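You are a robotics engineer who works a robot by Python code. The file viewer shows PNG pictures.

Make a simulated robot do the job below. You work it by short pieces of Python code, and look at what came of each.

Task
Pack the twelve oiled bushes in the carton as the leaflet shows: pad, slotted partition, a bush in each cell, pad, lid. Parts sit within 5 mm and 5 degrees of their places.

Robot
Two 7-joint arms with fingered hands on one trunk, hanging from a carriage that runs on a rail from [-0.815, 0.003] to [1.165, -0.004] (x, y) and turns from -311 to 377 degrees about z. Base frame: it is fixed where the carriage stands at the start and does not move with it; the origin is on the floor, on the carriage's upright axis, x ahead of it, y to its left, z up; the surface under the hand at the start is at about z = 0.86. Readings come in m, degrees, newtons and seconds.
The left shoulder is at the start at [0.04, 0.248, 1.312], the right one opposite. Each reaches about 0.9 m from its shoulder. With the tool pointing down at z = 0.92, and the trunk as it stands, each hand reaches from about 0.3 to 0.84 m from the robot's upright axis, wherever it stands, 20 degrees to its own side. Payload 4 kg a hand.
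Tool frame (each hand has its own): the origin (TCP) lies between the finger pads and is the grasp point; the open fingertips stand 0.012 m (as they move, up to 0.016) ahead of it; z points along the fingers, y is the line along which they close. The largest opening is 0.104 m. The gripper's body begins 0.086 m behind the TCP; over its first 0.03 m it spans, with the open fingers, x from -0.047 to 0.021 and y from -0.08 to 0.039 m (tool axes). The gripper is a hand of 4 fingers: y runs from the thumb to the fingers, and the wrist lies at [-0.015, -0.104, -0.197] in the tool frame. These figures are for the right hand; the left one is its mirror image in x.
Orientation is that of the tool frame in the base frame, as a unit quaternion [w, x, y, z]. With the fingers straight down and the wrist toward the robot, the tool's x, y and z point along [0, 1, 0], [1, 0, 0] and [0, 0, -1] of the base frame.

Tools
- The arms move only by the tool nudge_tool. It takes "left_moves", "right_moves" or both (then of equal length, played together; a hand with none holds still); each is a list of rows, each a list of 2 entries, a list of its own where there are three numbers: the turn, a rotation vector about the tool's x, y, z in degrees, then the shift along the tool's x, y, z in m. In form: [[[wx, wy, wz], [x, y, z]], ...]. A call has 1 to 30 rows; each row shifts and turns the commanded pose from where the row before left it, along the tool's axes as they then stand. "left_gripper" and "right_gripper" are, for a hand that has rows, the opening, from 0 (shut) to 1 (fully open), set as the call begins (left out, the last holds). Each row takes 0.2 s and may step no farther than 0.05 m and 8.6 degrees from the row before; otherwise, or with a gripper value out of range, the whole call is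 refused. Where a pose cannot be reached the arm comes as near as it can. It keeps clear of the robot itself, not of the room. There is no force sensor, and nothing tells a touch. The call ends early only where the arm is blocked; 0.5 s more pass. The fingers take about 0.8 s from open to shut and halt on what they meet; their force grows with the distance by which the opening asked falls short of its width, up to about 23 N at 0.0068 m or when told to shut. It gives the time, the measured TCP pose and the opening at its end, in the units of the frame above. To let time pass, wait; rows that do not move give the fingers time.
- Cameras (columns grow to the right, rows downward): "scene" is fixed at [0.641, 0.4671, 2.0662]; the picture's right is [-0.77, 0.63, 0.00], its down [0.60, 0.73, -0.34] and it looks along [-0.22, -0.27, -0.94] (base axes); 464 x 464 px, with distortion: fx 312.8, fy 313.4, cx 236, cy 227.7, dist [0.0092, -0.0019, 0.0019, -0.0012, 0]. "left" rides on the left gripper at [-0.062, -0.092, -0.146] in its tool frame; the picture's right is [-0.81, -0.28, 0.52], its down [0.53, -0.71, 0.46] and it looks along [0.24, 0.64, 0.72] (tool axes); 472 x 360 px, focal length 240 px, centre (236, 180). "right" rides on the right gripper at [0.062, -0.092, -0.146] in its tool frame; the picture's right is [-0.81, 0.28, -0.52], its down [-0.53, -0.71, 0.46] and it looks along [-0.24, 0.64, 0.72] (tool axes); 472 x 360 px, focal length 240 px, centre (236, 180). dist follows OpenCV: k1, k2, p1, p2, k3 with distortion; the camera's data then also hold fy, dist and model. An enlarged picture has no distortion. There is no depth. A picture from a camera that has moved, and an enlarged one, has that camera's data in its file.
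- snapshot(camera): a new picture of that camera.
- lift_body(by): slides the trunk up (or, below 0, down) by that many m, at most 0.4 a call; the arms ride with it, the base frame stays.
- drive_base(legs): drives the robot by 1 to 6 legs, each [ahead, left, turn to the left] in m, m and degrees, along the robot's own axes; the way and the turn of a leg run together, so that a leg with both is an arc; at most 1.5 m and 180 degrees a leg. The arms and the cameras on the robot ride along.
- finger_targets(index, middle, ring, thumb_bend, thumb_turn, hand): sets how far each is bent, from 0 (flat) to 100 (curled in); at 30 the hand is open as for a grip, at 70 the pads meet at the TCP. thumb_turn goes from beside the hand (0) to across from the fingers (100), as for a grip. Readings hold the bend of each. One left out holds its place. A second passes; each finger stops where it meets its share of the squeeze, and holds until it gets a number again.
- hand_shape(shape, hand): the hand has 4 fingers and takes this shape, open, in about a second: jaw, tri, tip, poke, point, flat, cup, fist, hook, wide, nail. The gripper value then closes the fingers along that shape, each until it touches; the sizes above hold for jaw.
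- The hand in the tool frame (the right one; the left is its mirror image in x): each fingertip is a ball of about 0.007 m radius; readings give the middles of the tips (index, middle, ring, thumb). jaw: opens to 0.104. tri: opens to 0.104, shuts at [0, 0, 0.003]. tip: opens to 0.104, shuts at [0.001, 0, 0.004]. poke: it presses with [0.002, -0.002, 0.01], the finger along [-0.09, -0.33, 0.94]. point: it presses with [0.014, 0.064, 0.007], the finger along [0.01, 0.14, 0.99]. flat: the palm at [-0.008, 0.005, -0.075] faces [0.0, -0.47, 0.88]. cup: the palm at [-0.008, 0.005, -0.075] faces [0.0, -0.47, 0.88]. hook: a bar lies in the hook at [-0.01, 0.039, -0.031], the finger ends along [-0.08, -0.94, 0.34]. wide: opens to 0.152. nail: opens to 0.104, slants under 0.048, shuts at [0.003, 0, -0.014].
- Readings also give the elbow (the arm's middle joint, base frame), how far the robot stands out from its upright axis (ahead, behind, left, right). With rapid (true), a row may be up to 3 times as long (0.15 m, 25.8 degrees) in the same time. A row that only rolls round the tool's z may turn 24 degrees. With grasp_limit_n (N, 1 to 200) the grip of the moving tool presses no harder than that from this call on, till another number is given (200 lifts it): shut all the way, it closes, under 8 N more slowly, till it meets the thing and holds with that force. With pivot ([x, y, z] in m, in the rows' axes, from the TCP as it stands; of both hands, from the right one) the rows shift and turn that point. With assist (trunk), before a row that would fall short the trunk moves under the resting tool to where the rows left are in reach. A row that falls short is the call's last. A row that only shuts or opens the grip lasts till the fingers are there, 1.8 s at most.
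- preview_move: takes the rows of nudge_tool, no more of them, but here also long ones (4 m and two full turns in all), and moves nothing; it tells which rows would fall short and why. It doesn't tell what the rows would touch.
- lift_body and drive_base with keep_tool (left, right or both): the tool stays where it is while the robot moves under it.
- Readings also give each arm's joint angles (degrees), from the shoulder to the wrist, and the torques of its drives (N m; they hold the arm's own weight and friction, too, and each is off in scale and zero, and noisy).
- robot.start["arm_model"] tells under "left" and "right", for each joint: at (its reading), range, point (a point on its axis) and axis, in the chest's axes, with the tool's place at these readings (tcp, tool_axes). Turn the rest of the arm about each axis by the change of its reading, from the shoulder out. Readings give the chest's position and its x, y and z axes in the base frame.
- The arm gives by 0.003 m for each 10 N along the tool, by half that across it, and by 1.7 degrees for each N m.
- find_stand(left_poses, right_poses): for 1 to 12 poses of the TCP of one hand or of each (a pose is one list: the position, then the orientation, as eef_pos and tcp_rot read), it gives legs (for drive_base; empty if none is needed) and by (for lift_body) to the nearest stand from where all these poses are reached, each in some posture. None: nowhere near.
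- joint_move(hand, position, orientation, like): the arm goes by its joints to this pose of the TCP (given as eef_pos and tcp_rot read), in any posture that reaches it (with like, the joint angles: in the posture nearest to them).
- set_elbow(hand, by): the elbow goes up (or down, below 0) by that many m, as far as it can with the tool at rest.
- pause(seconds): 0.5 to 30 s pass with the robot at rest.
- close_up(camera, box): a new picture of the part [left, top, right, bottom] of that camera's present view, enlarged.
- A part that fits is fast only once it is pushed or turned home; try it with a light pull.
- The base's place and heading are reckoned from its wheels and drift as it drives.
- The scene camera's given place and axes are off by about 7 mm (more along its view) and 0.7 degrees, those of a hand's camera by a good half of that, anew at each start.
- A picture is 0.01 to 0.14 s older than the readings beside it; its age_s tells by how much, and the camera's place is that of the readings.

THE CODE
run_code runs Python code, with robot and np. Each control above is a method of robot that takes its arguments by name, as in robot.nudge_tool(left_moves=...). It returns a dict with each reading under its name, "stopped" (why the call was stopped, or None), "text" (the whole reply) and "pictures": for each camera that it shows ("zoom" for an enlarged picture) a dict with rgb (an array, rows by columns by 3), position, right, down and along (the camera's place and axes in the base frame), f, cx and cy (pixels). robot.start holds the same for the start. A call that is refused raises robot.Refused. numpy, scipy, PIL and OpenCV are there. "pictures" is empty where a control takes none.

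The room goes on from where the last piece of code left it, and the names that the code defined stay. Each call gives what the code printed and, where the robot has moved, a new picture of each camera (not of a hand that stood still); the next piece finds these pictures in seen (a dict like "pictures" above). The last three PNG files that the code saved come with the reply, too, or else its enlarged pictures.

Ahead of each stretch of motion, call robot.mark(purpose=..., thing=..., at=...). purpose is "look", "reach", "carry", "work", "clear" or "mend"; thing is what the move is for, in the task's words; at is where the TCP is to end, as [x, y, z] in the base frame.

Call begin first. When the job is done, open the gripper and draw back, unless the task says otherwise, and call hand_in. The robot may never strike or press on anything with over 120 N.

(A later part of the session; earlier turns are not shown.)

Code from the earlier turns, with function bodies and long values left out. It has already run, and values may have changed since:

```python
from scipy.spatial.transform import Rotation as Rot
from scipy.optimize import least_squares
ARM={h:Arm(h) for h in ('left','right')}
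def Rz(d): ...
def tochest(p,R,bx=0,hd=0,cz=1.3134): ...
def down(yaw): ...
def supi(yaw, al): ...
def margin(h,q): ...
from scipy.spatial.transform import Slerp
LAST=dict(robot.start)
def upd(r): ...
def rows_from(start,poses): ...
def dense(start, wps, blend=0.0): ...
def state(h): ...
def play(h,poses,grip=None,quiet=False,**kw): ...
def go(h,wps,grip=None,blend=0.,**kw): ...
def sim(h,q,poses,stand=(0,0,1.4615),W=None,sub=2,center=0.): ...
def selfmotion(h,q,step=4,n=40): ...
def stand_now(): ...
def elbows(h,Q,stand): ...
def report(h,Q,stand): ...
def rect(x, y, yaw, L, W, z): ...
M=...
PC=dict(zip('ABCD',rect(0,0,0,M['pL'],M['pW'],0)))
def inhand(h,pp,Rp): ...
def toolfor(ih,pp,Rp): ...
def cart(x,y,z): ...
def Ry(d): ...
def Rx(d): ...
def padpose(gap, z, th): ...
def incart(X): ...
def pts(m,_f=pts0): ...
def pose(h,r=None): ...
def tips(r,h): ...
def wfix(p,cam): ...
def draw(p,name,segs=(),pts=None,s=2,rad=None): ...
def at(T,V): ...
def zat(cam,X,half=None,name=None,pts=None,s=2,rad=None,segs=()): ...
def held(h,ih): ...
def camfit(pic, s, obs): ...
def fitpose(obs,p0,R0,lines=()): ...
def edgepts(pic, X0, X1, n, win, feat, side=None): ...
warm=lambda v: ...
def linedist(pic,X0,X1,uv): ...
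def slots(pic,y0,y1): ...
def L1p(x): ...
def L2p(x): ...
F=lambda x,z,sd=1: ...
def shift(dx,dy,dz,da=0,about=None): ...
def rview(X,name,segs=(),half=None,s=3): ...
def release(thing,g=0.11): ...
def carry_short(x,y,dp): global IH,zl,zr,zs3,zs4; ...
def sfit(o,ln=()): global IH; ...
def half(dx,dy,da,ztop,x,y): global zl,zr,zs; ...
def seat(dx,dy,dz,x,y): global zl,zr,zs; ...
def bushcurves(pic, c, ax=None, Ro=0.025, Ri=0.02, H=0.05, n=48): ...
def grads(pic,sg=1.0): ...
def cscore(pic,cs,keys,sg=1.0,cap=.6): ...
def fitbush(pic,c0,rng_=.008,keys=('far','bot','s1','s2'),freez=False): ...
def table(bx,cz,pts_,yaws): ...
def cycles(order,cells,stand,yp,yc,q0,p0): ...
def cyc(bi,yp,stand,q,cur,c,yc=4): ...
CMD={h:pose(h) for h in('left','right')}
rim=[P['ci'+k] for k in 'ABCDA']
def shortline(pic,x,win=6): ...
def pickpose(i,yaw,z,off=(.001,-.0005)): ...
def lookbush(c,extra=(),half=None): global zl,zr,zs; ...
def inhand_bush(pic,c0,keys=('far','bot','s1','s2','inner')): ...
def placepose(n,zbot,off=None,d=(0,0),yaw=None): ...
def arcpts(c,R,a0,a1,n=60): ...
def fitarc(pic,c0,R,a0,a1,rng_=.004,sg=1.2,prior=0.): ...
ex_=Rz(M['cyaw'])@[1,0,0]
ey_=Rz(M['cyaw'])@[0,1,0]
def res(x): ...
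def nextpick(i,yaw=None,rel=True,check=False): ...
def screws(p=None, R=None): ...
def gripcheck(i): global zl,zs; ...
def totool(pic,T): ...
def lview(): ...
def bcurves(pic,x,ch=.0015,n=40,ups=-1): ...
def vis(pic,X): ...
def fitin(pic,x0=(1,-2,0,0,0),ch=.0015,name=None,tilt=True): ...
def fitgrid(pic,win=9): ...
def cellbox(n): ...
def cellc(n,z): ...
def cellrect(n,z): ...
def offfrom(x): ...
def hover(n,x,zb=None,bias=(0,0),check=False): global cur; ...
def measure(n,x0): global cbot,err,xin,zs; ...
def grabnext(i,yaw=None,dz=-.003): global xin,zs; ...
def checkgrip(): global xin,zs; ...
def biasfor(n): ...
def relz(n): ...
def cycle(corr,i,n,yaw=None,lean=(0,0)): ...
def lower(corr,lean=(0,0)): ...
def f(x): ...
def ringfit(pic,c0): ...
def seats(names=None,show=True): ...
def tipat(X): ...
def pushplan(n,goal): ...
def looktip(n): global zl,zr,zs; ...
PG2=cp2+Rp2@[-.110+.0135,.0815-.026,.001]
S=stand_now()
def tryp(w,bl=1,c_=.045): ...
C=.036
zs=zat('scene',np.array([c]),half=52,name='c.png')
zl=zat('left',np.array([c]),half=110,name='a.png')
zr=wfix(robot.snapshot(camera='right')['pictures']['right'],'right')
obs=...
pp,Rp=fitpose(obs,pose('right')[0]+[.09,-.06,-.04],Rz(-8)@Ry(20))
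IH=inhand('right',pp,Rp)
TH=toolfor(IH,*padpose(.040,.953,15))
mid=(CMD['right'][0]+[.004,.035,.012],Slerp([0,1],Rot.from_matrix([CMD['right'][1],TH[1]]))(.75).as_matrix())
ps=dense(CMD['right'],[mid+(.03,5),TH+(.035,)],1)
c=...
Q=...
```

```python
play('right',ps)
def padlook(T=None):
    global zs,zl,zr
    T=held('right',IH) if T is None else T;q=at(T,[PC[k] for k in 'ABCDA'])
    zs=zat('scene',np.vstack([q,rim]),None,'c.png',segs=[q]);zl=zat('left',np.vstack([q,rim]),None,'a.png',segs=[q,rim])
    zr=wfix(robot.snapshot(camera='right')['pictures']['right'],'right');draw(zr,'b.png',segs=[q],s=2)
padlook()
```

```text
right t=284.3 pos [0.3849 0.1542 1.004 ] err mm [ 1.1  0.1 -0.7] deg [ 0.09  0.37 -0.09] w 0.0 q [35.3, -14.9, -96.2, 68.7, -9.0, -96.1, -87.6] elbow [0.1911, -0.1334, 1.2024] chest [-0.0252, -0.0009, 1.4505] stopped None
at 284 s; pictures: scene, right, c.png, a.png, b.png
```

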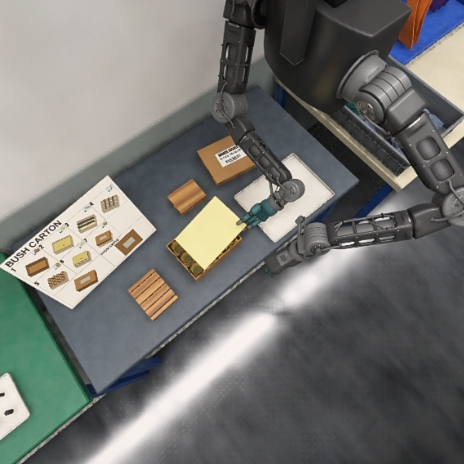

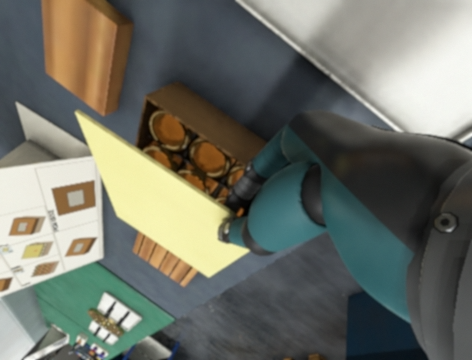

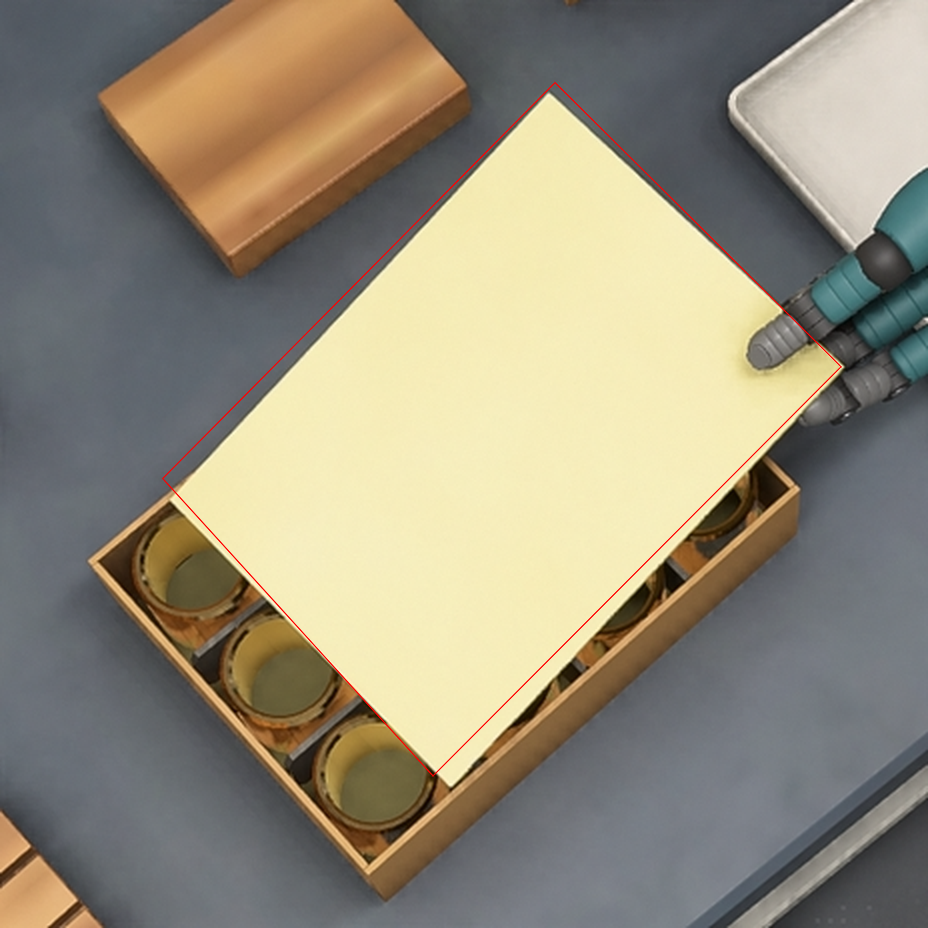

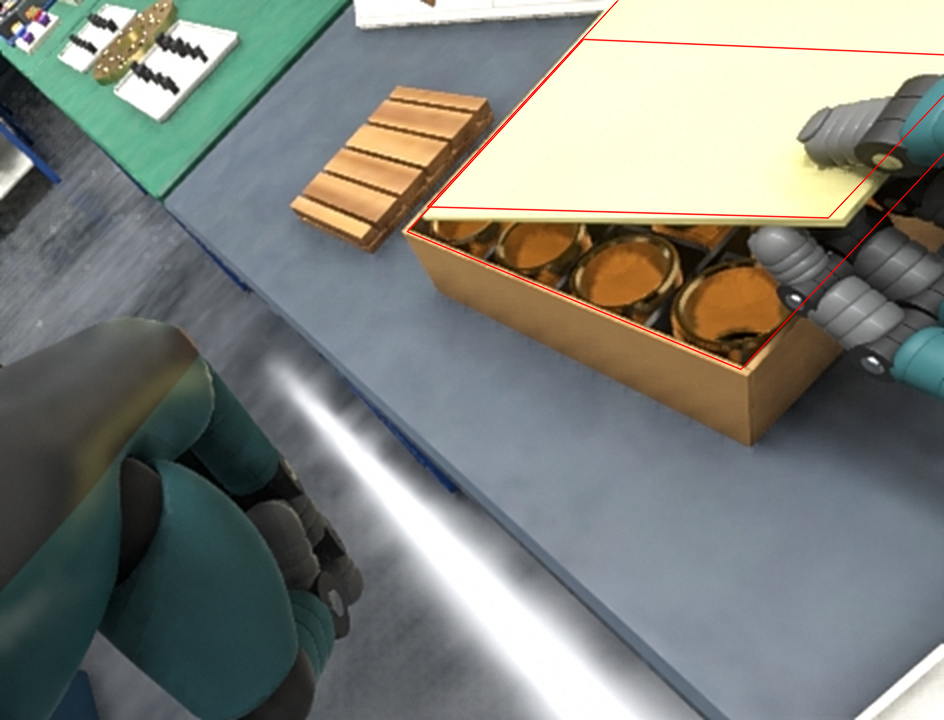

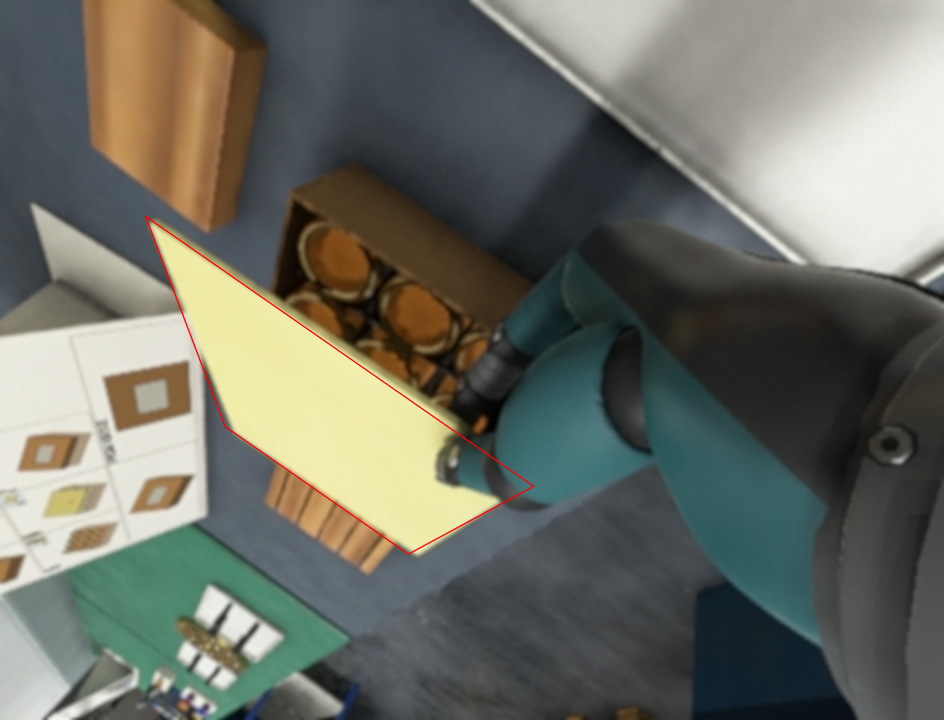

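```python
P=pts(M);print([k for k in P if k[0]=='c'])
co=rect(M['cx'],M['cy'],M['cyaw'],.231,.174,M['z0']+M['cH']);cb_=co-[0,0,M['cH']]
zl2=camfit(zl,2,[(co[3],402,232),(co[2],749,375),(cb_[2],751,445),(cb_[3],437,291)])
obs=[(zs,2,PC['A'],169,497),(zs,2,PC['B'],549,92),(zs,2,PC['C'],844,366),(zs,2,PC['D'],451,785),
     (zr,2,PC['A'],229,430),(zr,2,PC['B'],149,219),(zr,2,PC['D'],417,555),(zl2,2,PC['D'],422,217),(zl2,2,PC['C'],840,220)]
pp,Rp=fitpose(obs,*held('right',IH))
print(Rot.from_matrix(Rp).as_euler('ZYX',degrees=True));print({k:np.round(incart(pp+Rp@v)[0]*1e3,1) for k,v in PC.items()})
p,R=CMD['right'];IH=(R.T@(pp-p),R.T@Rp);print('TCP in pad frame',Rp.T@(p-pp),np.round(Rot.from_matrix(Rp.T@R@supi(0,0).T).as_euler('ZYX',degrees=True),1))
```

```text
['cA', 'cB', 'cC', 'cD', 'cbA', 'cbB', 'cbC', 'cbD', 'ciA', 'ciB', 'ciC', 'ciD', 'cfA', 'cfB', 'cfC', 'cfD']
cam [-0.8  0.5  1.4 -0.4 -0.6  0.9] [ 0.4 -0.5 -2.3  0.1 -0.1  0.7  1.5  0.1]
res [-0.6 -0.4  0.5 -2.2  0.3 -0.4 -2.5  1.   5.4  1.3  1.7  3.1  0.8  0.4  2.8 -0.5  0.9 -0.2]
[ 5.431  15.5146  0.1631]
{'A': array([ 76.2, -75.1, 948.3]), 'B': array([-136.2,  -81.2, 1007.3]), 'C': array([-140.8,   82.1, 1007.7]), 'D': array([ 71.6,  88.3, 948.7])}
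TCP in pad frame [-0.0973  0.0566  0.0006] [-11.5 -10.   -8.4]
at 284 s; pictures: none, as the robot has not moved
```

```python
T1=toolfor(IH,*padpose(.0405,.9465,15.5));print(incart(T1[0]),np.round(Rot.from_matrix(T1[1]@supi(0,0).T).as_euler('ZYX',degrees=True),1))
go('right',[T1+(.004,1.0)])
def padfit(pic,T,z=None):
    # top-face edges of the yellow pad in the scene picture; heights are taken from T
    yel=lambda v:(v[:,0]+v[:,1])/2-.3*v[:,2];x=np.zeros(3)
    mv_=lambda x:(T[0]+np.r_[x[:2],0],Rz(x[2])@T[1])
    for win in(9,4):
        c=at(mv_(x),[PC[k] for k in 'ABCD']);cen=c.mean(0);ob=[]
        for i in range(4):
            X0,X1=c[i],c[(i+1)%4];inw=cen-(X0+X1)/2;inw/=np.linalg.norm(inw)
            ob+=[(i,e[0]) for e in edgepts(pic,X0+(X1-X0)*.03,X1+(X0-X1)*.03,30,win,lambda v:v[:,1],inw) if e[1]>6]
        def f(x):
            c=at(mv_(x),[PC[k] for k in 'ABCD']);return np.array([linedist(pic,c[i],c[(i+1)%4],uv) for i,uv in ob])
        so=least_squares(f,x,loss='cauchy',f_scale=.6,x_scale=[1e-3,1e-3,.3]);x=so.x
    Tn=mv_(x);print('pad',{k:np.round(incart(at(Tn,PC[k]))[0]*1e3,1).tolist() for k in 'ABCD'},'rms %.2f'%np.median(np.abs(so.fun)));return Tn
Tc=(CMD['right'][0]+CMD['right'][1]@IH[0],CMD['right'][1]@IH[1])
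padlook(Tc);Tn=padfit(zs,Tc);draw(zs,'c.png',segs=[at(Tn,[PC[k] for k in 'ABCDA'])])
```

```text
[[-0.1276  0.0566  1.0025]] [ -7.6   5.2 -11.4]
right t=285.5 pos [0.3852 0.1527 1.0027] err mm [ 1.5 -0.6  0.2] deg [0.11 0.1  0.12] w 0.0 q [38.8, -16.5, -100.5, 66.6, -3.2, -96.8, -83.1] elbow [0.2025, -0.1278, 1.2149] chest [-0.0242, -0.0002, 1.4521] stopped None
pad {'A': [73.9, -81.0, 946.4], 'B': [-138.6, -81.8, 1005.4], 'C': [-139.2, 81.7, 1005.4], 'D': [73.3, 82.5, 946.4]} rms 0.25
at 286 s; pictures: scene, a.png, b.png, c.png
```

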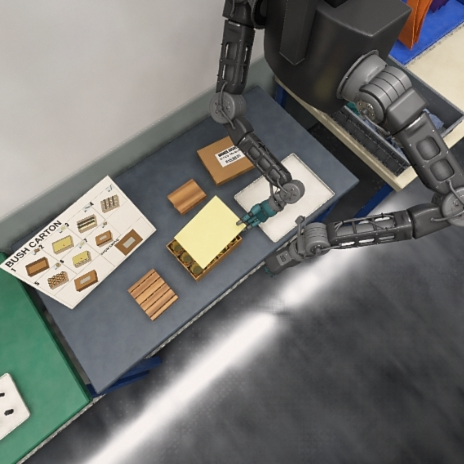

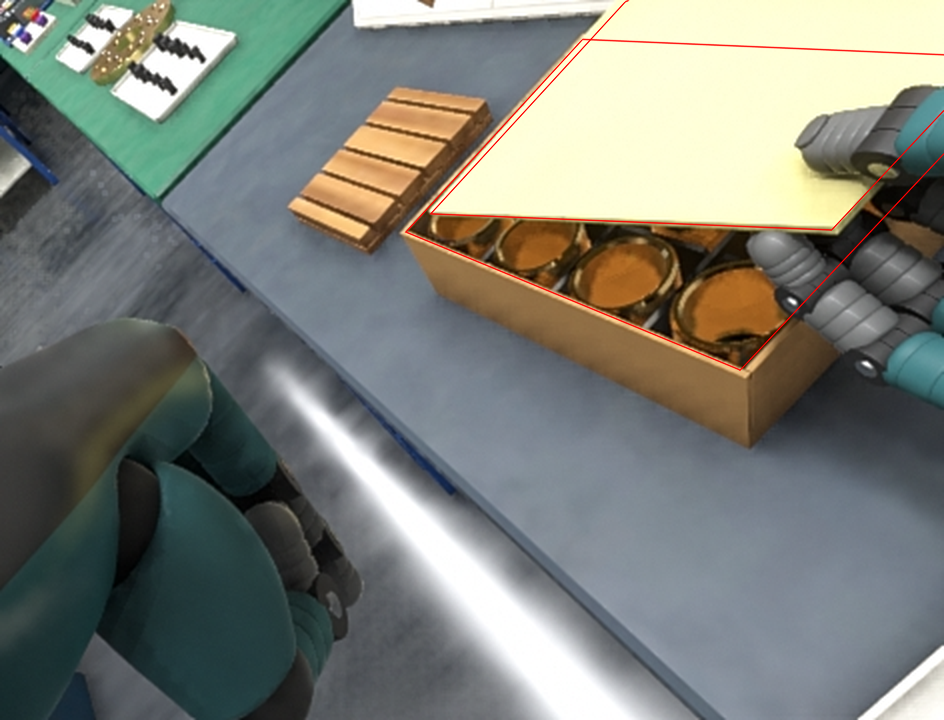

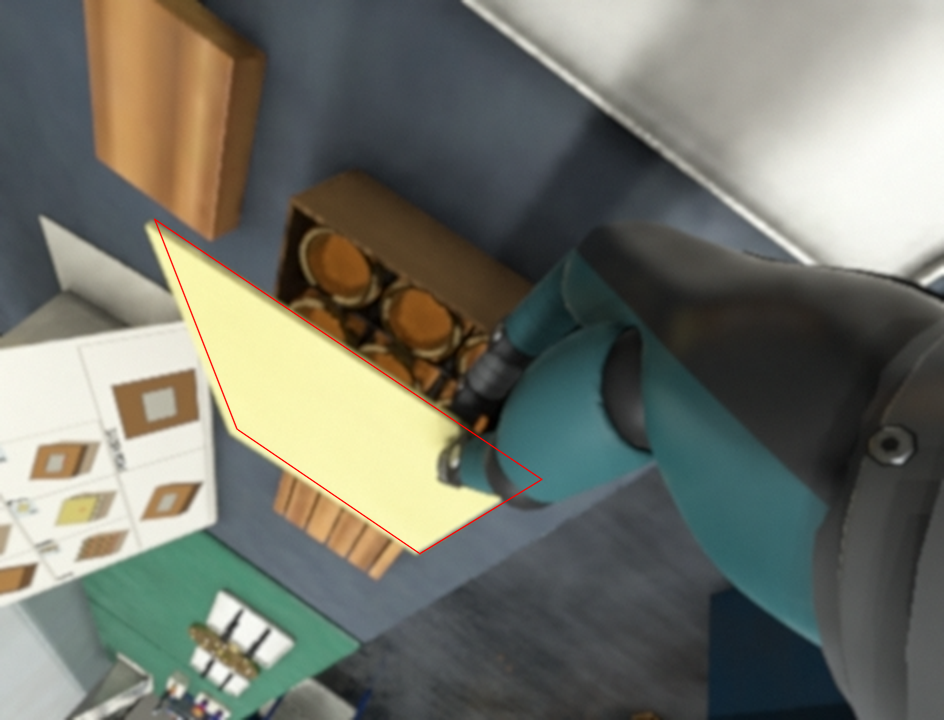

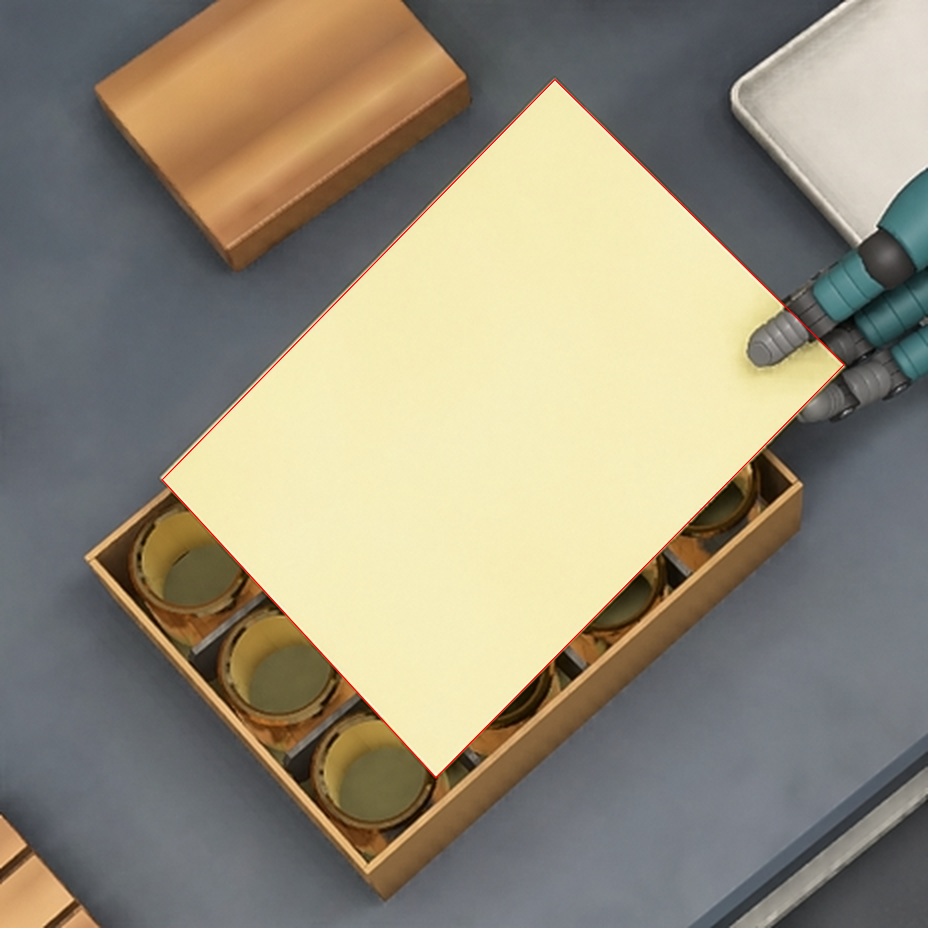

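```python
def trunk(by):
    global S
    z_=LAST['chest position'][2];upd(robot.lift_body(by=by));dz=LAST['chest position'][2]-z_;print('trunk',round(dz,4),LAST['stopped'])
    for h in CMD:CMD[h]=(CMD[h][0]+[0,0,dz],CMD[h][1])
    S=stand_now()
trunk(-.05);state('right')
def resting(ztcp,xfar=.079):
    th=np.degrees(np.arcsin((ztcp-.0006-.9196)/.2076));return padpose(.1125-xfar,.9196,th)
Tc=resting(CMD['right'][0][2]);padlook(Tc);Tn=padfit(zs,Tc);draw(zs,'c.png',segs=[at(Tn,[PC[k] for k in 'ABCDA'])])
```

```text
trunk -0.0503 None
right t=286.8 pos [0.3849 0.1544 0.9514] err mm [ 1.2  1.1 -0.8] deg [ 0.03  0.03 -0.05] w 0.0 q [39.3, -16.7, -101.0, 66.5, -2.4, -96.8, -82.7] elbow [0.2005, -0.1279, 1.1652] chest [-0.0248, -0.0016, 1.4018] stopped None
pad {'A': [78.5, -80.4, 919.6], 'B': [-139.4, -81.0, 953.5], 'C': [-139.8, 82.4, 953.5], 'D': [78.1, 83.0, 919.6]} rms 0.33
at 287 s; pictures: scene, right, left, a.png, b.png, c.png
```

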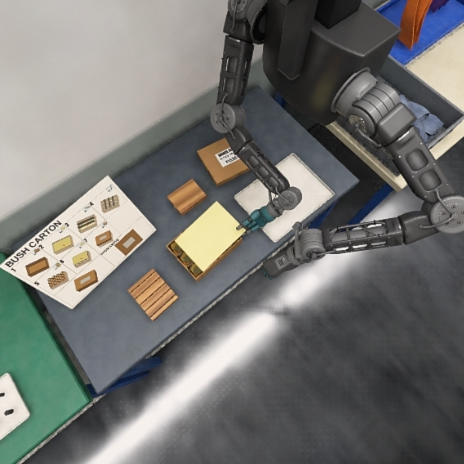

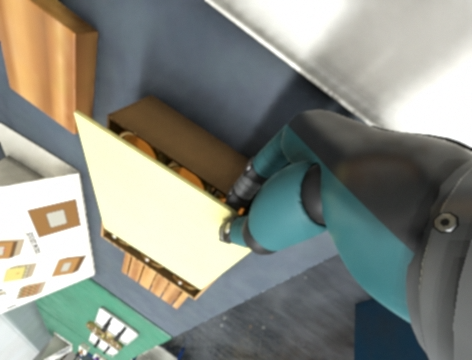

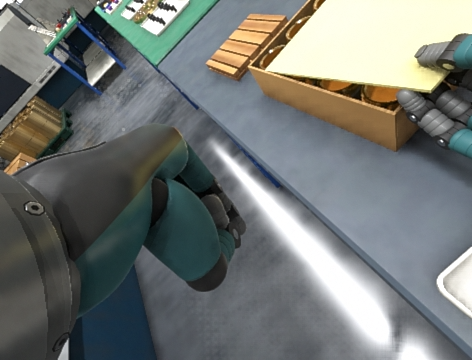

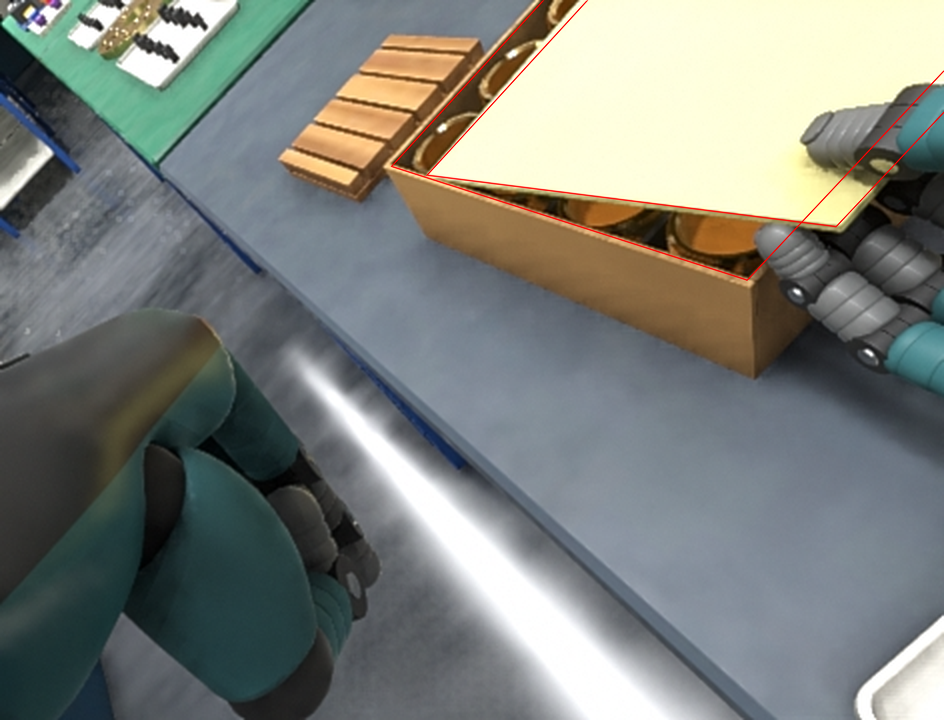

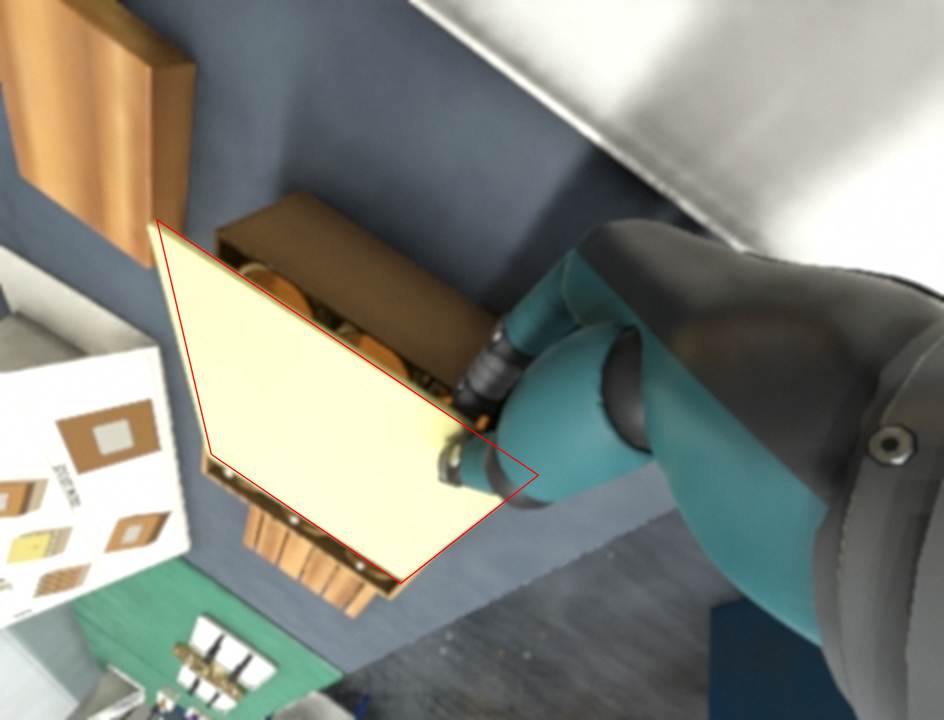

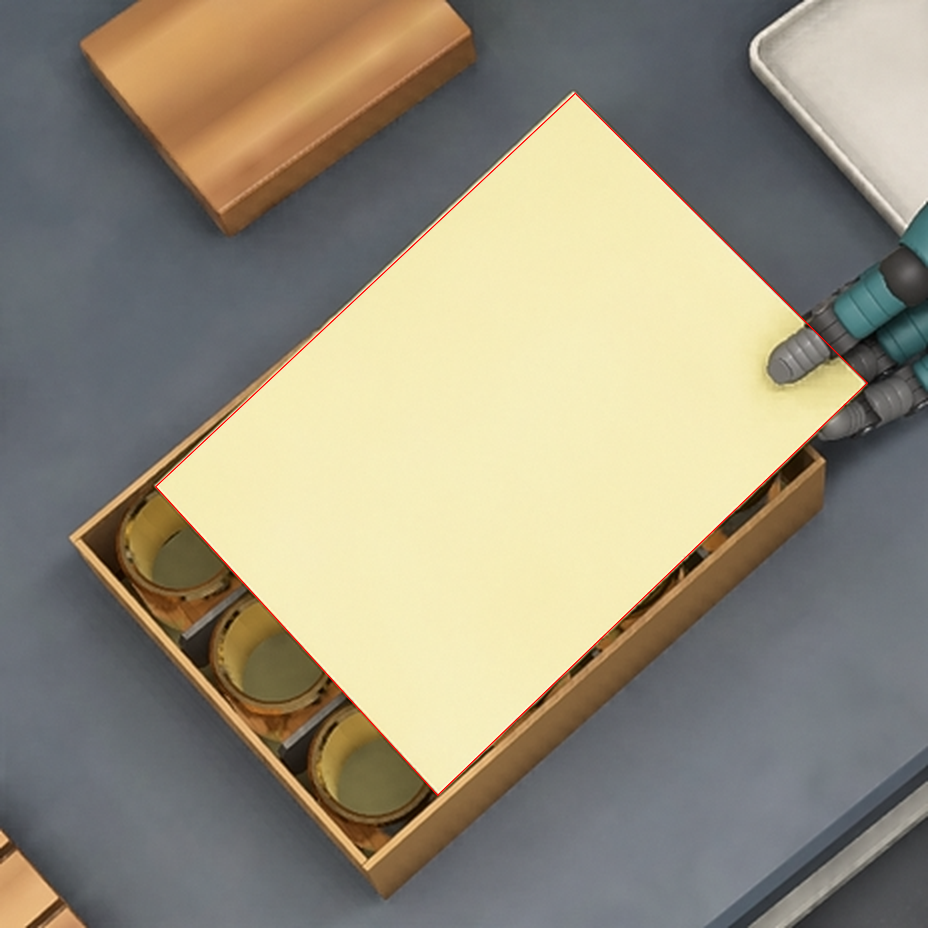

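```python
p,R=CMD['right'];p1=p-.001*ey_;p1[2]=.9250;R1=Rot.from_rotvec(ey_*np.radians(8)).as_matrix()@R
ps=dense(CMD['right'],[(p1,R1,.007)])
t=robot.preview_move(right_moves=rows_from(CMD['right'],ps+dense(ps[-1],[(p1-.04*ex_,R1,.014)])))['text'].split('\n')[0];print(t)
if 'every row' in t:
    play('right',ps)
    Tc=resting(.9243,.081);padlook(Tc);Tn=padfit(zs,Tc);draw(zs,'c.png',segs=[at(Tn,[PC[k] for k in 'ABCDA'])])
    print(np.round(incart(tips(LAST,'right'))*1e3,1))
```

```text
every row is in reach
right t=287.8 pos [0.384  0.1526 0.9248] err mm [ 0.2  0.3 -0.2] deg [-0.21 -0.21 -0.12] w 0.0 q [39.5, -17.2, -99.5, 63.5, 4.6, -93.6, -85.7] elbow [0.2006, -0.1239, 1.1651] chest [-0.024, -0.0011, 1.4021] stopped None
pad {'A': [80.8, -79.9, 919.6], 'B': [-139.6, -83.0, 924.0], 'C': [-141.9, 80.4, 924.0], 'D': [78.5, 83.5, 919.6]} rms 0.28
[[-127.3   47.9  917.7]
 [-124.5   65.1  914.9]
 [-124.4   81.4  914.4]
 [-123.1   56.2  928.7]]
at 288 s; pictures: scene, right, a.png, b.png, c.png
```

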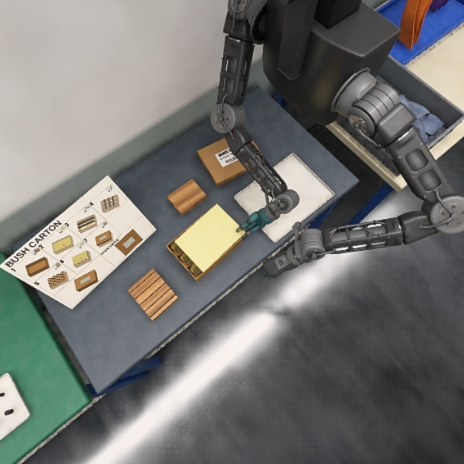

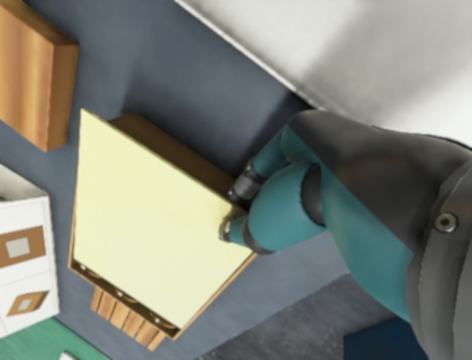

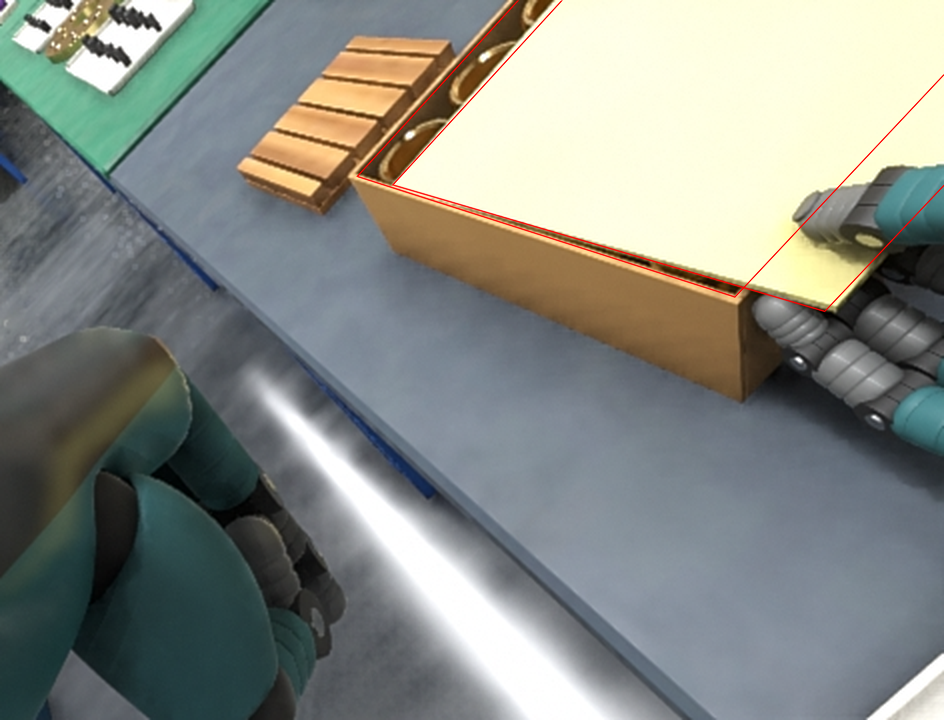

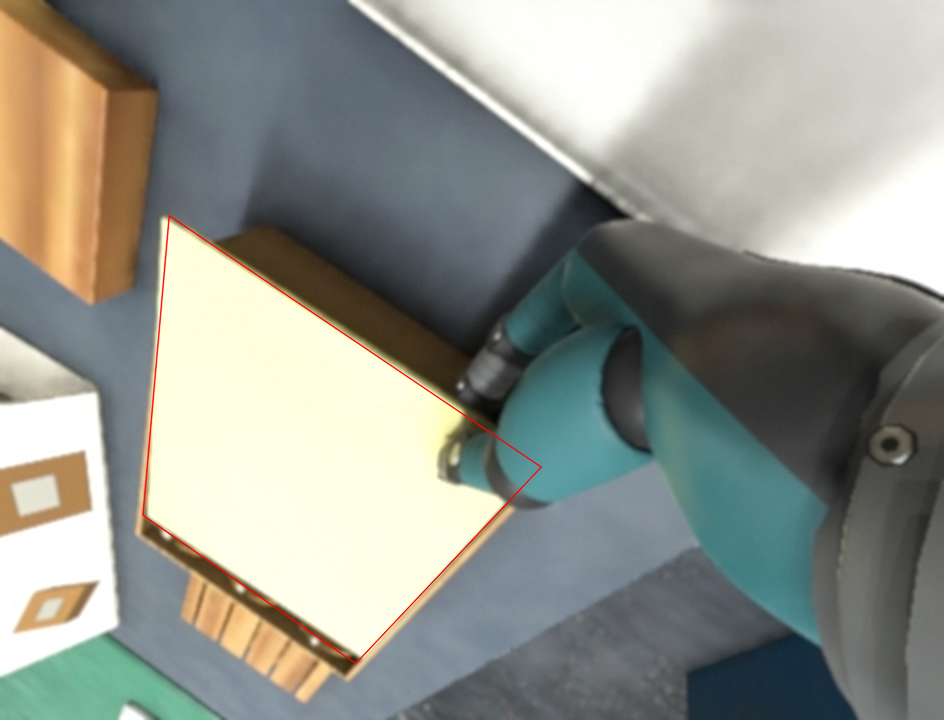

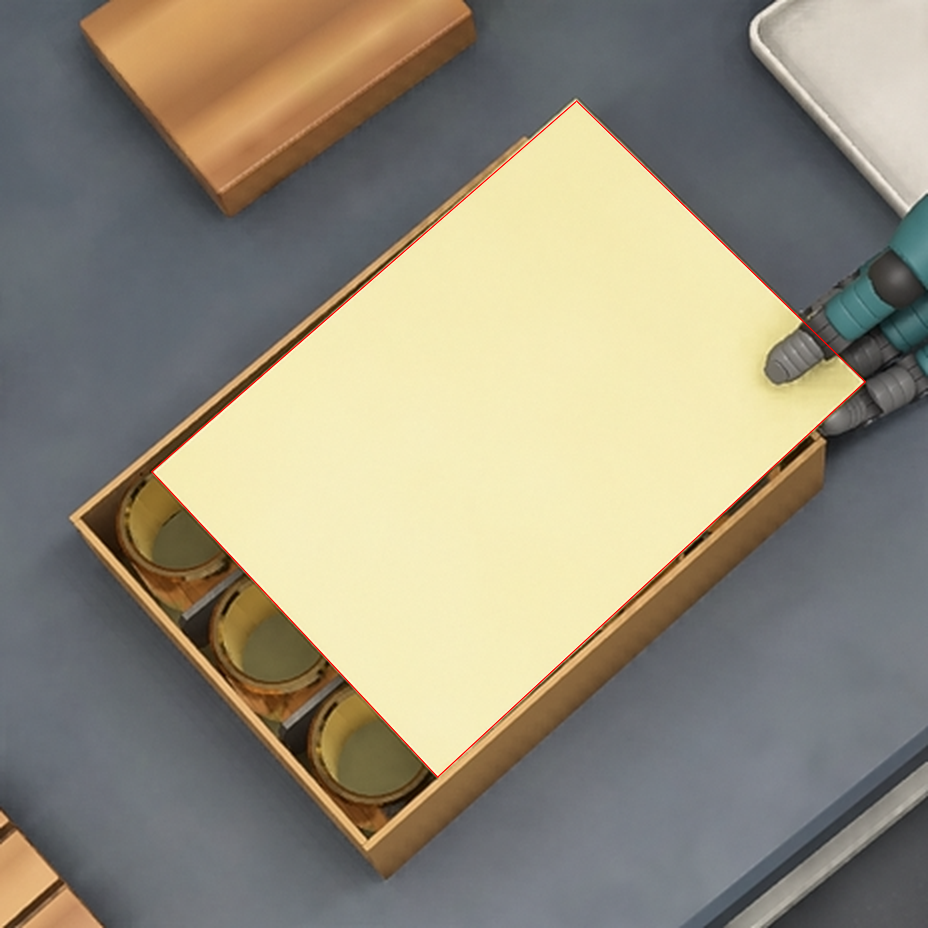

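```python
p,R=CMD['right']
robot.mark(purpose='clear',thing='pad',at=(p-.04*ex_+[0,0,.1]).tolist())
play('right',[CMD['right']],grip=.17,quiet=True)
go('right',[(p-.026*ex_,R,.011),(p-.04*ex_+[0,-.004,.012],R,.018)])
Tc=resting(.9243,.081);padlook(Tc);Tn=padfit(zs,Tc);draw(zs,'c.png',segs=[at(Tn,[PC[k] for k in 'ABCDA'])]);TPAD=Tn
LL,LW,LH=M['lL'],M['lW'],M['lH']
def lidhand(h,T,gap,dz=0.,lean=7.,dx=0.,tipx=(.006,0)):
    # T: pose of the lid's top centre; gap: between the fingertip balls and the lid's side
    sg=1 if h=='left' else -1;ya=np.degrees(np.arctan2(tipx[0]-tipx[1],.119))
    R=Rx(-sg*lean)@down(sg*ya);m=np.array([-sg*np.mean(tipx),-.0005,.0025])
    c=np.array([dx,sg*(LW/2+.007+gap),-.011+dz]);return T[0]+T[1]@(c-R@m),T[1]@R
TL0=(np.array([M['lx'],M['ly'],M['z0']+LH]),Rz(M['lyaw']));TL1=(cart(0,0,.9235),Rz(M['cyaw']))
for h in('left','right'):
    p,R=lidhand(h,TL0,0);sg=1 if h=='left' else -1
    print(h,p,'index/thumb/wrist in lid frame',np.round((at((p,R),[[-sg*.006,.059,.003],[0,-.06,.002],[sg*.015,-.104,-.197],[-sg*.062,-.092,-.146]])-TL0[0])@TL0[1],4).tolist(),'wrist',np.round(at((p,R),[sg*.015,-.104,-.197]),3))
for cz in(1.45,1.50,1.54):
    st=(S[0],S[1],cz);pre=lidhand('right',TL0,.012,.06)
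    pc,Rc=tochest(*pre,*st);q,e=ARM['right'].ik(pc,Rc,[-45,0,0,115,0,-55,0],iters=80)
    Q=selfmotion('right',q,step=8,n=8);E=elbows('right',Q,st)
    tail=dense(pre,[lidhand('right',TL0,.012)+(.022,),lidhand('right',TL0,-.003)+(.008,)])
    for q_,e_ in list(zip(Q,E))[::2]:
        Qt=sim('right',q_,tail,st,center=C);print(cz,np.round(q_).astype(int),'m',int(margin('right',q_)),'elb',np.round(e_,2),'->',np.round(elbows('right',Qt,st)[-1],3),int(margin('right',Qt[-1])))
```

```text
right t=290.4 pos [0.3451 0.1451 0.9368] err mm [ 1.2 -0.5 -0.2] deg [-0.15  0.16  0.18] w 0.0167 q [35.5, -14.3, -98.5, 72.2, 0.0, -99.8, -85.9] elbow [0.193, -0.1375, 1.1467] chest [-0.0239, -0.0011, 1.4016] stopped None
pad {'A': [81.8, -79.2, 919.6], 'B': [-138.7, -82.9, 924.0], 'C': [-141.4, 80.5, 924.0], 'D': [79.0, 84.3, 919.6]} rms 0.25
left [ 0.1985 -0.0455  0.8797] index/thumb/wrist in lid frame [[0.0596, 0.0979, -0.0115], [-0.0596, 0.0981, -0.0105], [-0.1043, 0.135, 0.1855], [-0.0884, 0.053, 0.1441]] wrist [0.101 0.005 1.074]
right [ 0.1656 -0.2454  0.8797] index/thumb/wrist in lid frame [[0.0596, -0.0979, -0.0115], [-0.0596, -0.0981, -0.0105], [-0.1043, -0.135, 0.1855], [-0.0884, -0.053, 0.1441]] wrist [ 0.057 -0.262  1.074]
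1.45 [-65   0   5 135   5 -33  11] m 1 elb [-0.26 -0.25  1.28] -> [-0.246 -0.252  1.256] 7
1.45 [-64  -7   7 135  12 -34  -1] m 2 elb [-0.26 -0.21  1.28] -> [-0.244 -0.225  1.255] 7
1.45 [-63 -15  10 135  18 -36 -13] m 3 elb [-0.25 -0.17  1.28] -> [-0.24  -0.199  1.255] 7
1.5 [-60  23  -6 125 -21 -31  54] m 6 elb [-0.23 -0.37  1.32] -> [-0.215 -0.334  1.286] 13
1.5 [-60  16  -3 125 -14 -29  42] m 5 elb [-0.24 -0.34  1.32] -> [-0.222 -0.307  1.285] 12
1.5 [-60  10   0 125  -7 -28  30] m 5 elb [-0.25 -0.3   1.32] -> [-0.226 -0.283  1.284] 12
1.5 [-60   4   3 125   1 -27  17] m 5 elb [-0.25 -0.27  1.31] -> [-0.227 -0.26   1.283] 12
1.5 [-60  -3   5 125   8 -28   5] m 6 elb [-0.25 -0.24  1.31] -> [-0.227 -0.238  1.283] 12
1.5 [-59  -9   8 125  15 -29  -7] m 6 elb [-0.24 -0.2   1.31] -> [-0.225 -0.217  1.283] 12
1.5 [-58 -16  12 125  22 -31 -20] m 7 elb [-0.23 -0.17  1.31] -> [-0.221 -0.195  1.282] 12
1.54 [-55  20  -7 117 -23 -26  54] m 10 elb [-0.22 -0.36  1.34] -> [-0.202 -0.315  1.307] 17
1.54 [-56  14  -4 117 -15 -25  42] m 9 elb [-0.23 -0.33  1.34] -> [-0.207 -0.293  1.306] 16
1.54 [-56   9  -1 117  -8 -24  30] m 9 elb [-0.23 -0.3   1.34] -> [-0.209 -0.274  1.306] 16
1.54 [-56   3   2 117   0 -23  17] m 9 elb [-0.24 -0.27  1.33] -> [-0.21  -0.256  1.305] 16
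1.54 [-56  -2   5 117   8 -24   5] m 10 elb [-0.24 -0.24  1.33] -> [-0.21  -0.239  1.305] 16
1.54 [-55  -8   8 117  16 -25  -8] m 10 elb [-0.23 -0.21  1.33] -> [-0.208 -0.221  1.305] 17
1.54 [-54 -14  12 117  23 -27 -20] m 9 elb [-0.22 -0.18  1.33] -> [-0.205 -0.203  1.304] 14
1.54 [-52 -20  16 117  29 -29 -32] m 2 elb [-0.21 -0.15  1.33] -> [-0.2   -0.184  1.304] 10
at 290 s; pictures: scene, right, a.png, b.png, c.png
```

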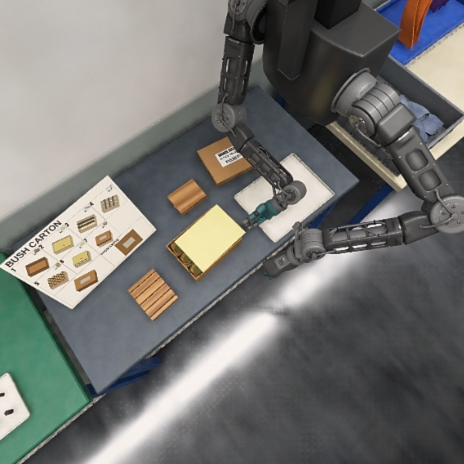

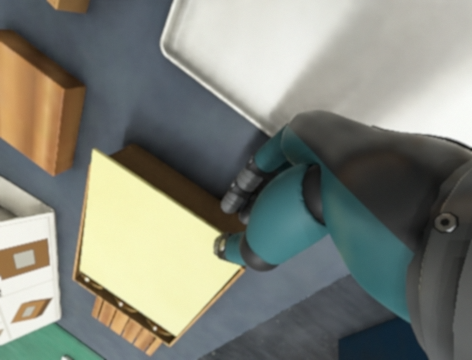

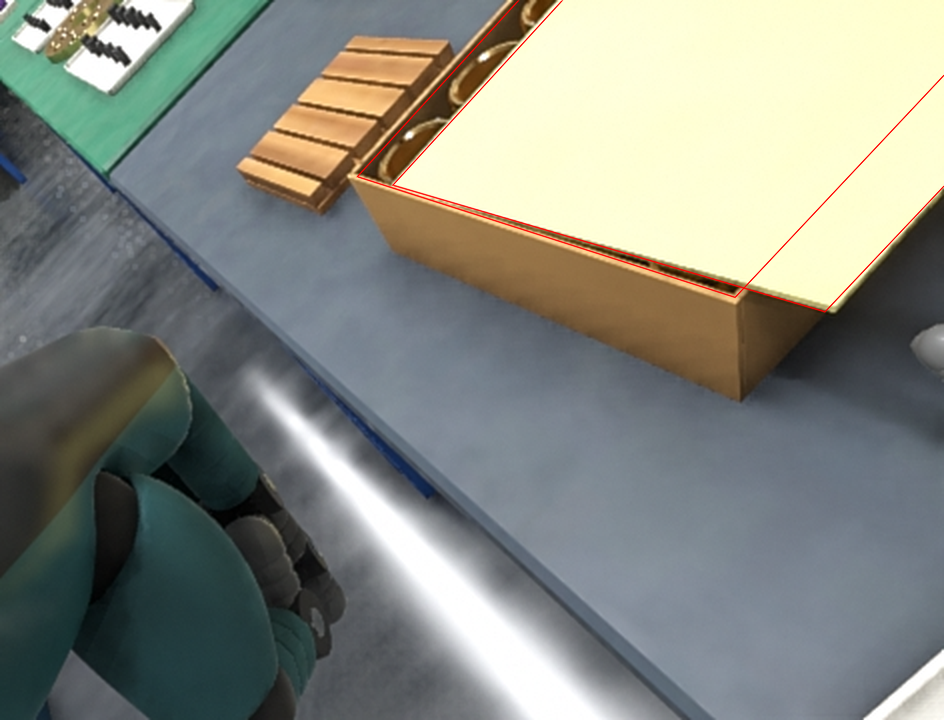

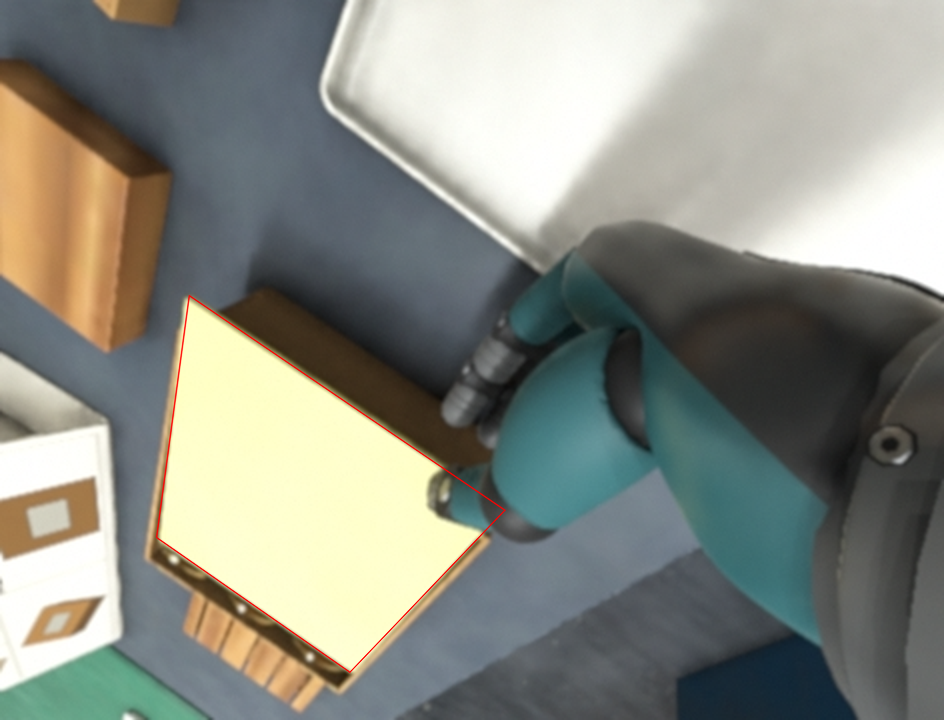

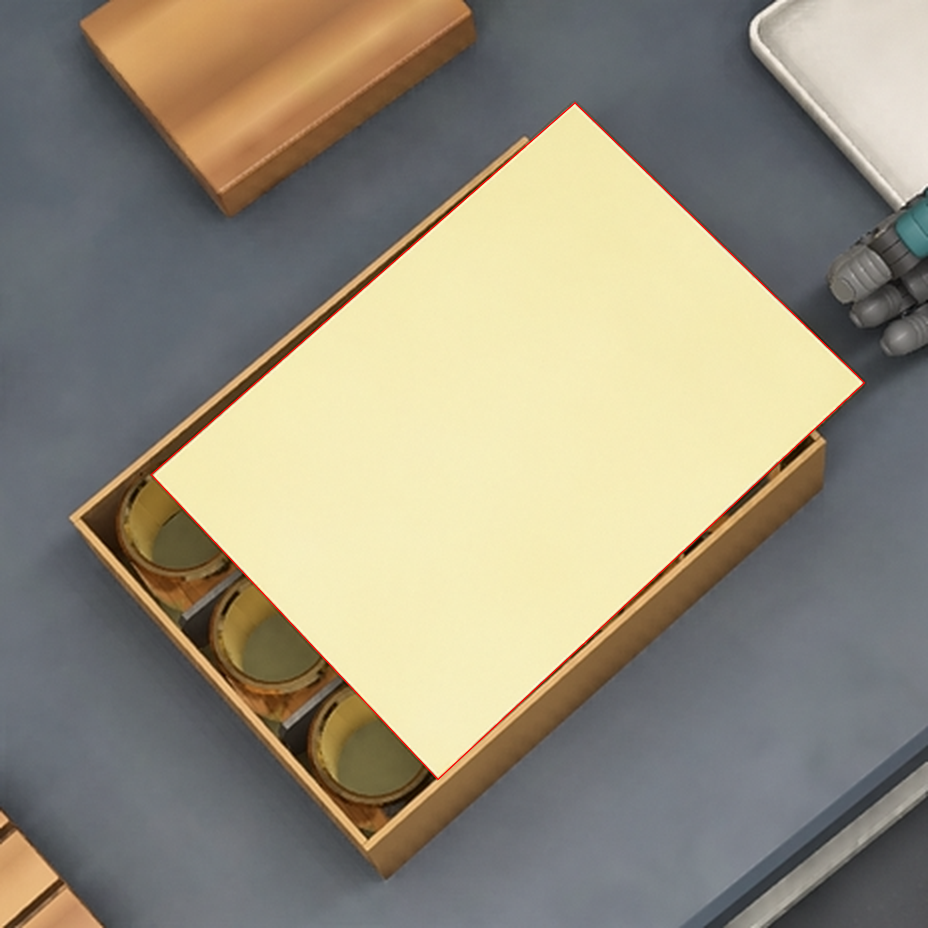

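```python
st=(S[0],S[1],S[2]+.125);preR=lidhand('right',TL0,.012,.075)
qR_=np.array(LAST['right_joint angles'])
pc,Rc=tochest(*preR,*st);q,e=ARM['right'].ik(pc,Rc,[-55,-2,5,117,8,-24,5],iters=80)
Q=selfmotion('right',q,step=8,n=4);E=elbows('right',Q,st)
HP=np.array([[.006,.016,.011],[-.028,.016,.007],[0,-.017,.01],[-.011,.053,-.03],[0,-.04,-.016],[.062,-.092,-.146],[-.015,-.104,-.197]])
for q_,e_ in zip(Q,E):
    Qi=qR_+np.linspace(0,1,25)[:,None]*(q_-qR_);Ei=elbows('right',Qi,st)
    W_=np.array([Rz(st[1])@(ARM['right'].fk(x)[0][:,None]+ARM['right'].fk(x)[1]@HP.T) for x in Qi])+np.array([st[0],0,st[2]])[None,:,None]
    print(np.round(q_).astype(int),'elb %.2f path min elb y %.3f; hand zmin %.3f y %.2f..%.2f xmax %.2f'%(e_[1],Ei[:,1].min(),W_[:,2].min(),W_[:,1].min(),W_[:,1].max(),W_[:,0].max()))
print(np.round(W_[::3,:,0],3),np.round(Ei[::3],3))
```

```text
[-59  10   0 122  -7 -27  30] elb -0.30 path min elb y -0.303; hand zmin 0.913 y -0.29..0.23 xmax 0.36
[-59   7   1 122  -3 -26  24] elb -0.29 path min elb y -0.287; hand zmin 0.916 y -0.29..0.24 xmax 0.36
[-59   4   3 122   0 -26  18] elb -0.27 path min elb y -0.271; hand zmin 0.920 y -0.29..0.25 xmax 0.36
[-59   1   4 122   4 -26  11] elb -0.26 path min elb y -0.255; hand zmin 0.923 y -0.29..0.26 xmax 0.36
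[-59  -2   5 122   8 -27   5] elb -0.24 path min elb y -0.239; hand zmin 0.926 y -0.29..0.26 xmax 0.36
[-58  -5   7 122  12 -27  -1] elb -0.22 path min elb y -0.223; hand zmin 0.930 y -0.29..0.27 xmax 0.36
[-58  -8   8 122  15 -28  -7] elb -0.21 path min elb y -0.206; hand zmin 0.932 y -0.29..0.28 xmax 0.36
[-57 -12  10 122  19 -29 -13] elb -0.19 path min elb y -0.189; hand zmin 0.934 y -0.29..0.29 xmax 0.36
[-57 -15  12 122  22 -30 -19] elb -0.17 path min elb y -0.171; hand zmin 0.937 y -0.29..0.30 xmax 0.36
[[ 0.35   0.136  1.047]
 [ 0.278  0.194  1.03 ]
 [ 0.238  0.238  1.04 ]
 [ 0.235  0.254  1.055]
 [ 0.258  0.231  1.053]
 [ 0.283  0.161  1.026]
 [ 0.286  0.049  0.982]
 [ 0.25  -0.095  0.946]
 [ 0.181 -0.254  0.944]] [[ 0.19  -0.138  1.274]
 [ 0.143 -0.137  1.248]
 [ 0.091 -0.139  1.229]
 [ 0.037 -0.142  1.22 ]
 [-0.019 -0.146  1.219]
 [-0.077 -0.151  1.23 ]
 [-0.133 -0.158  1.251]
 [-0.185 -0.164  1.284]
 [-0.231 -0.171  1.329]]
at 290 s; pictures: none, as the robot has not moved
```

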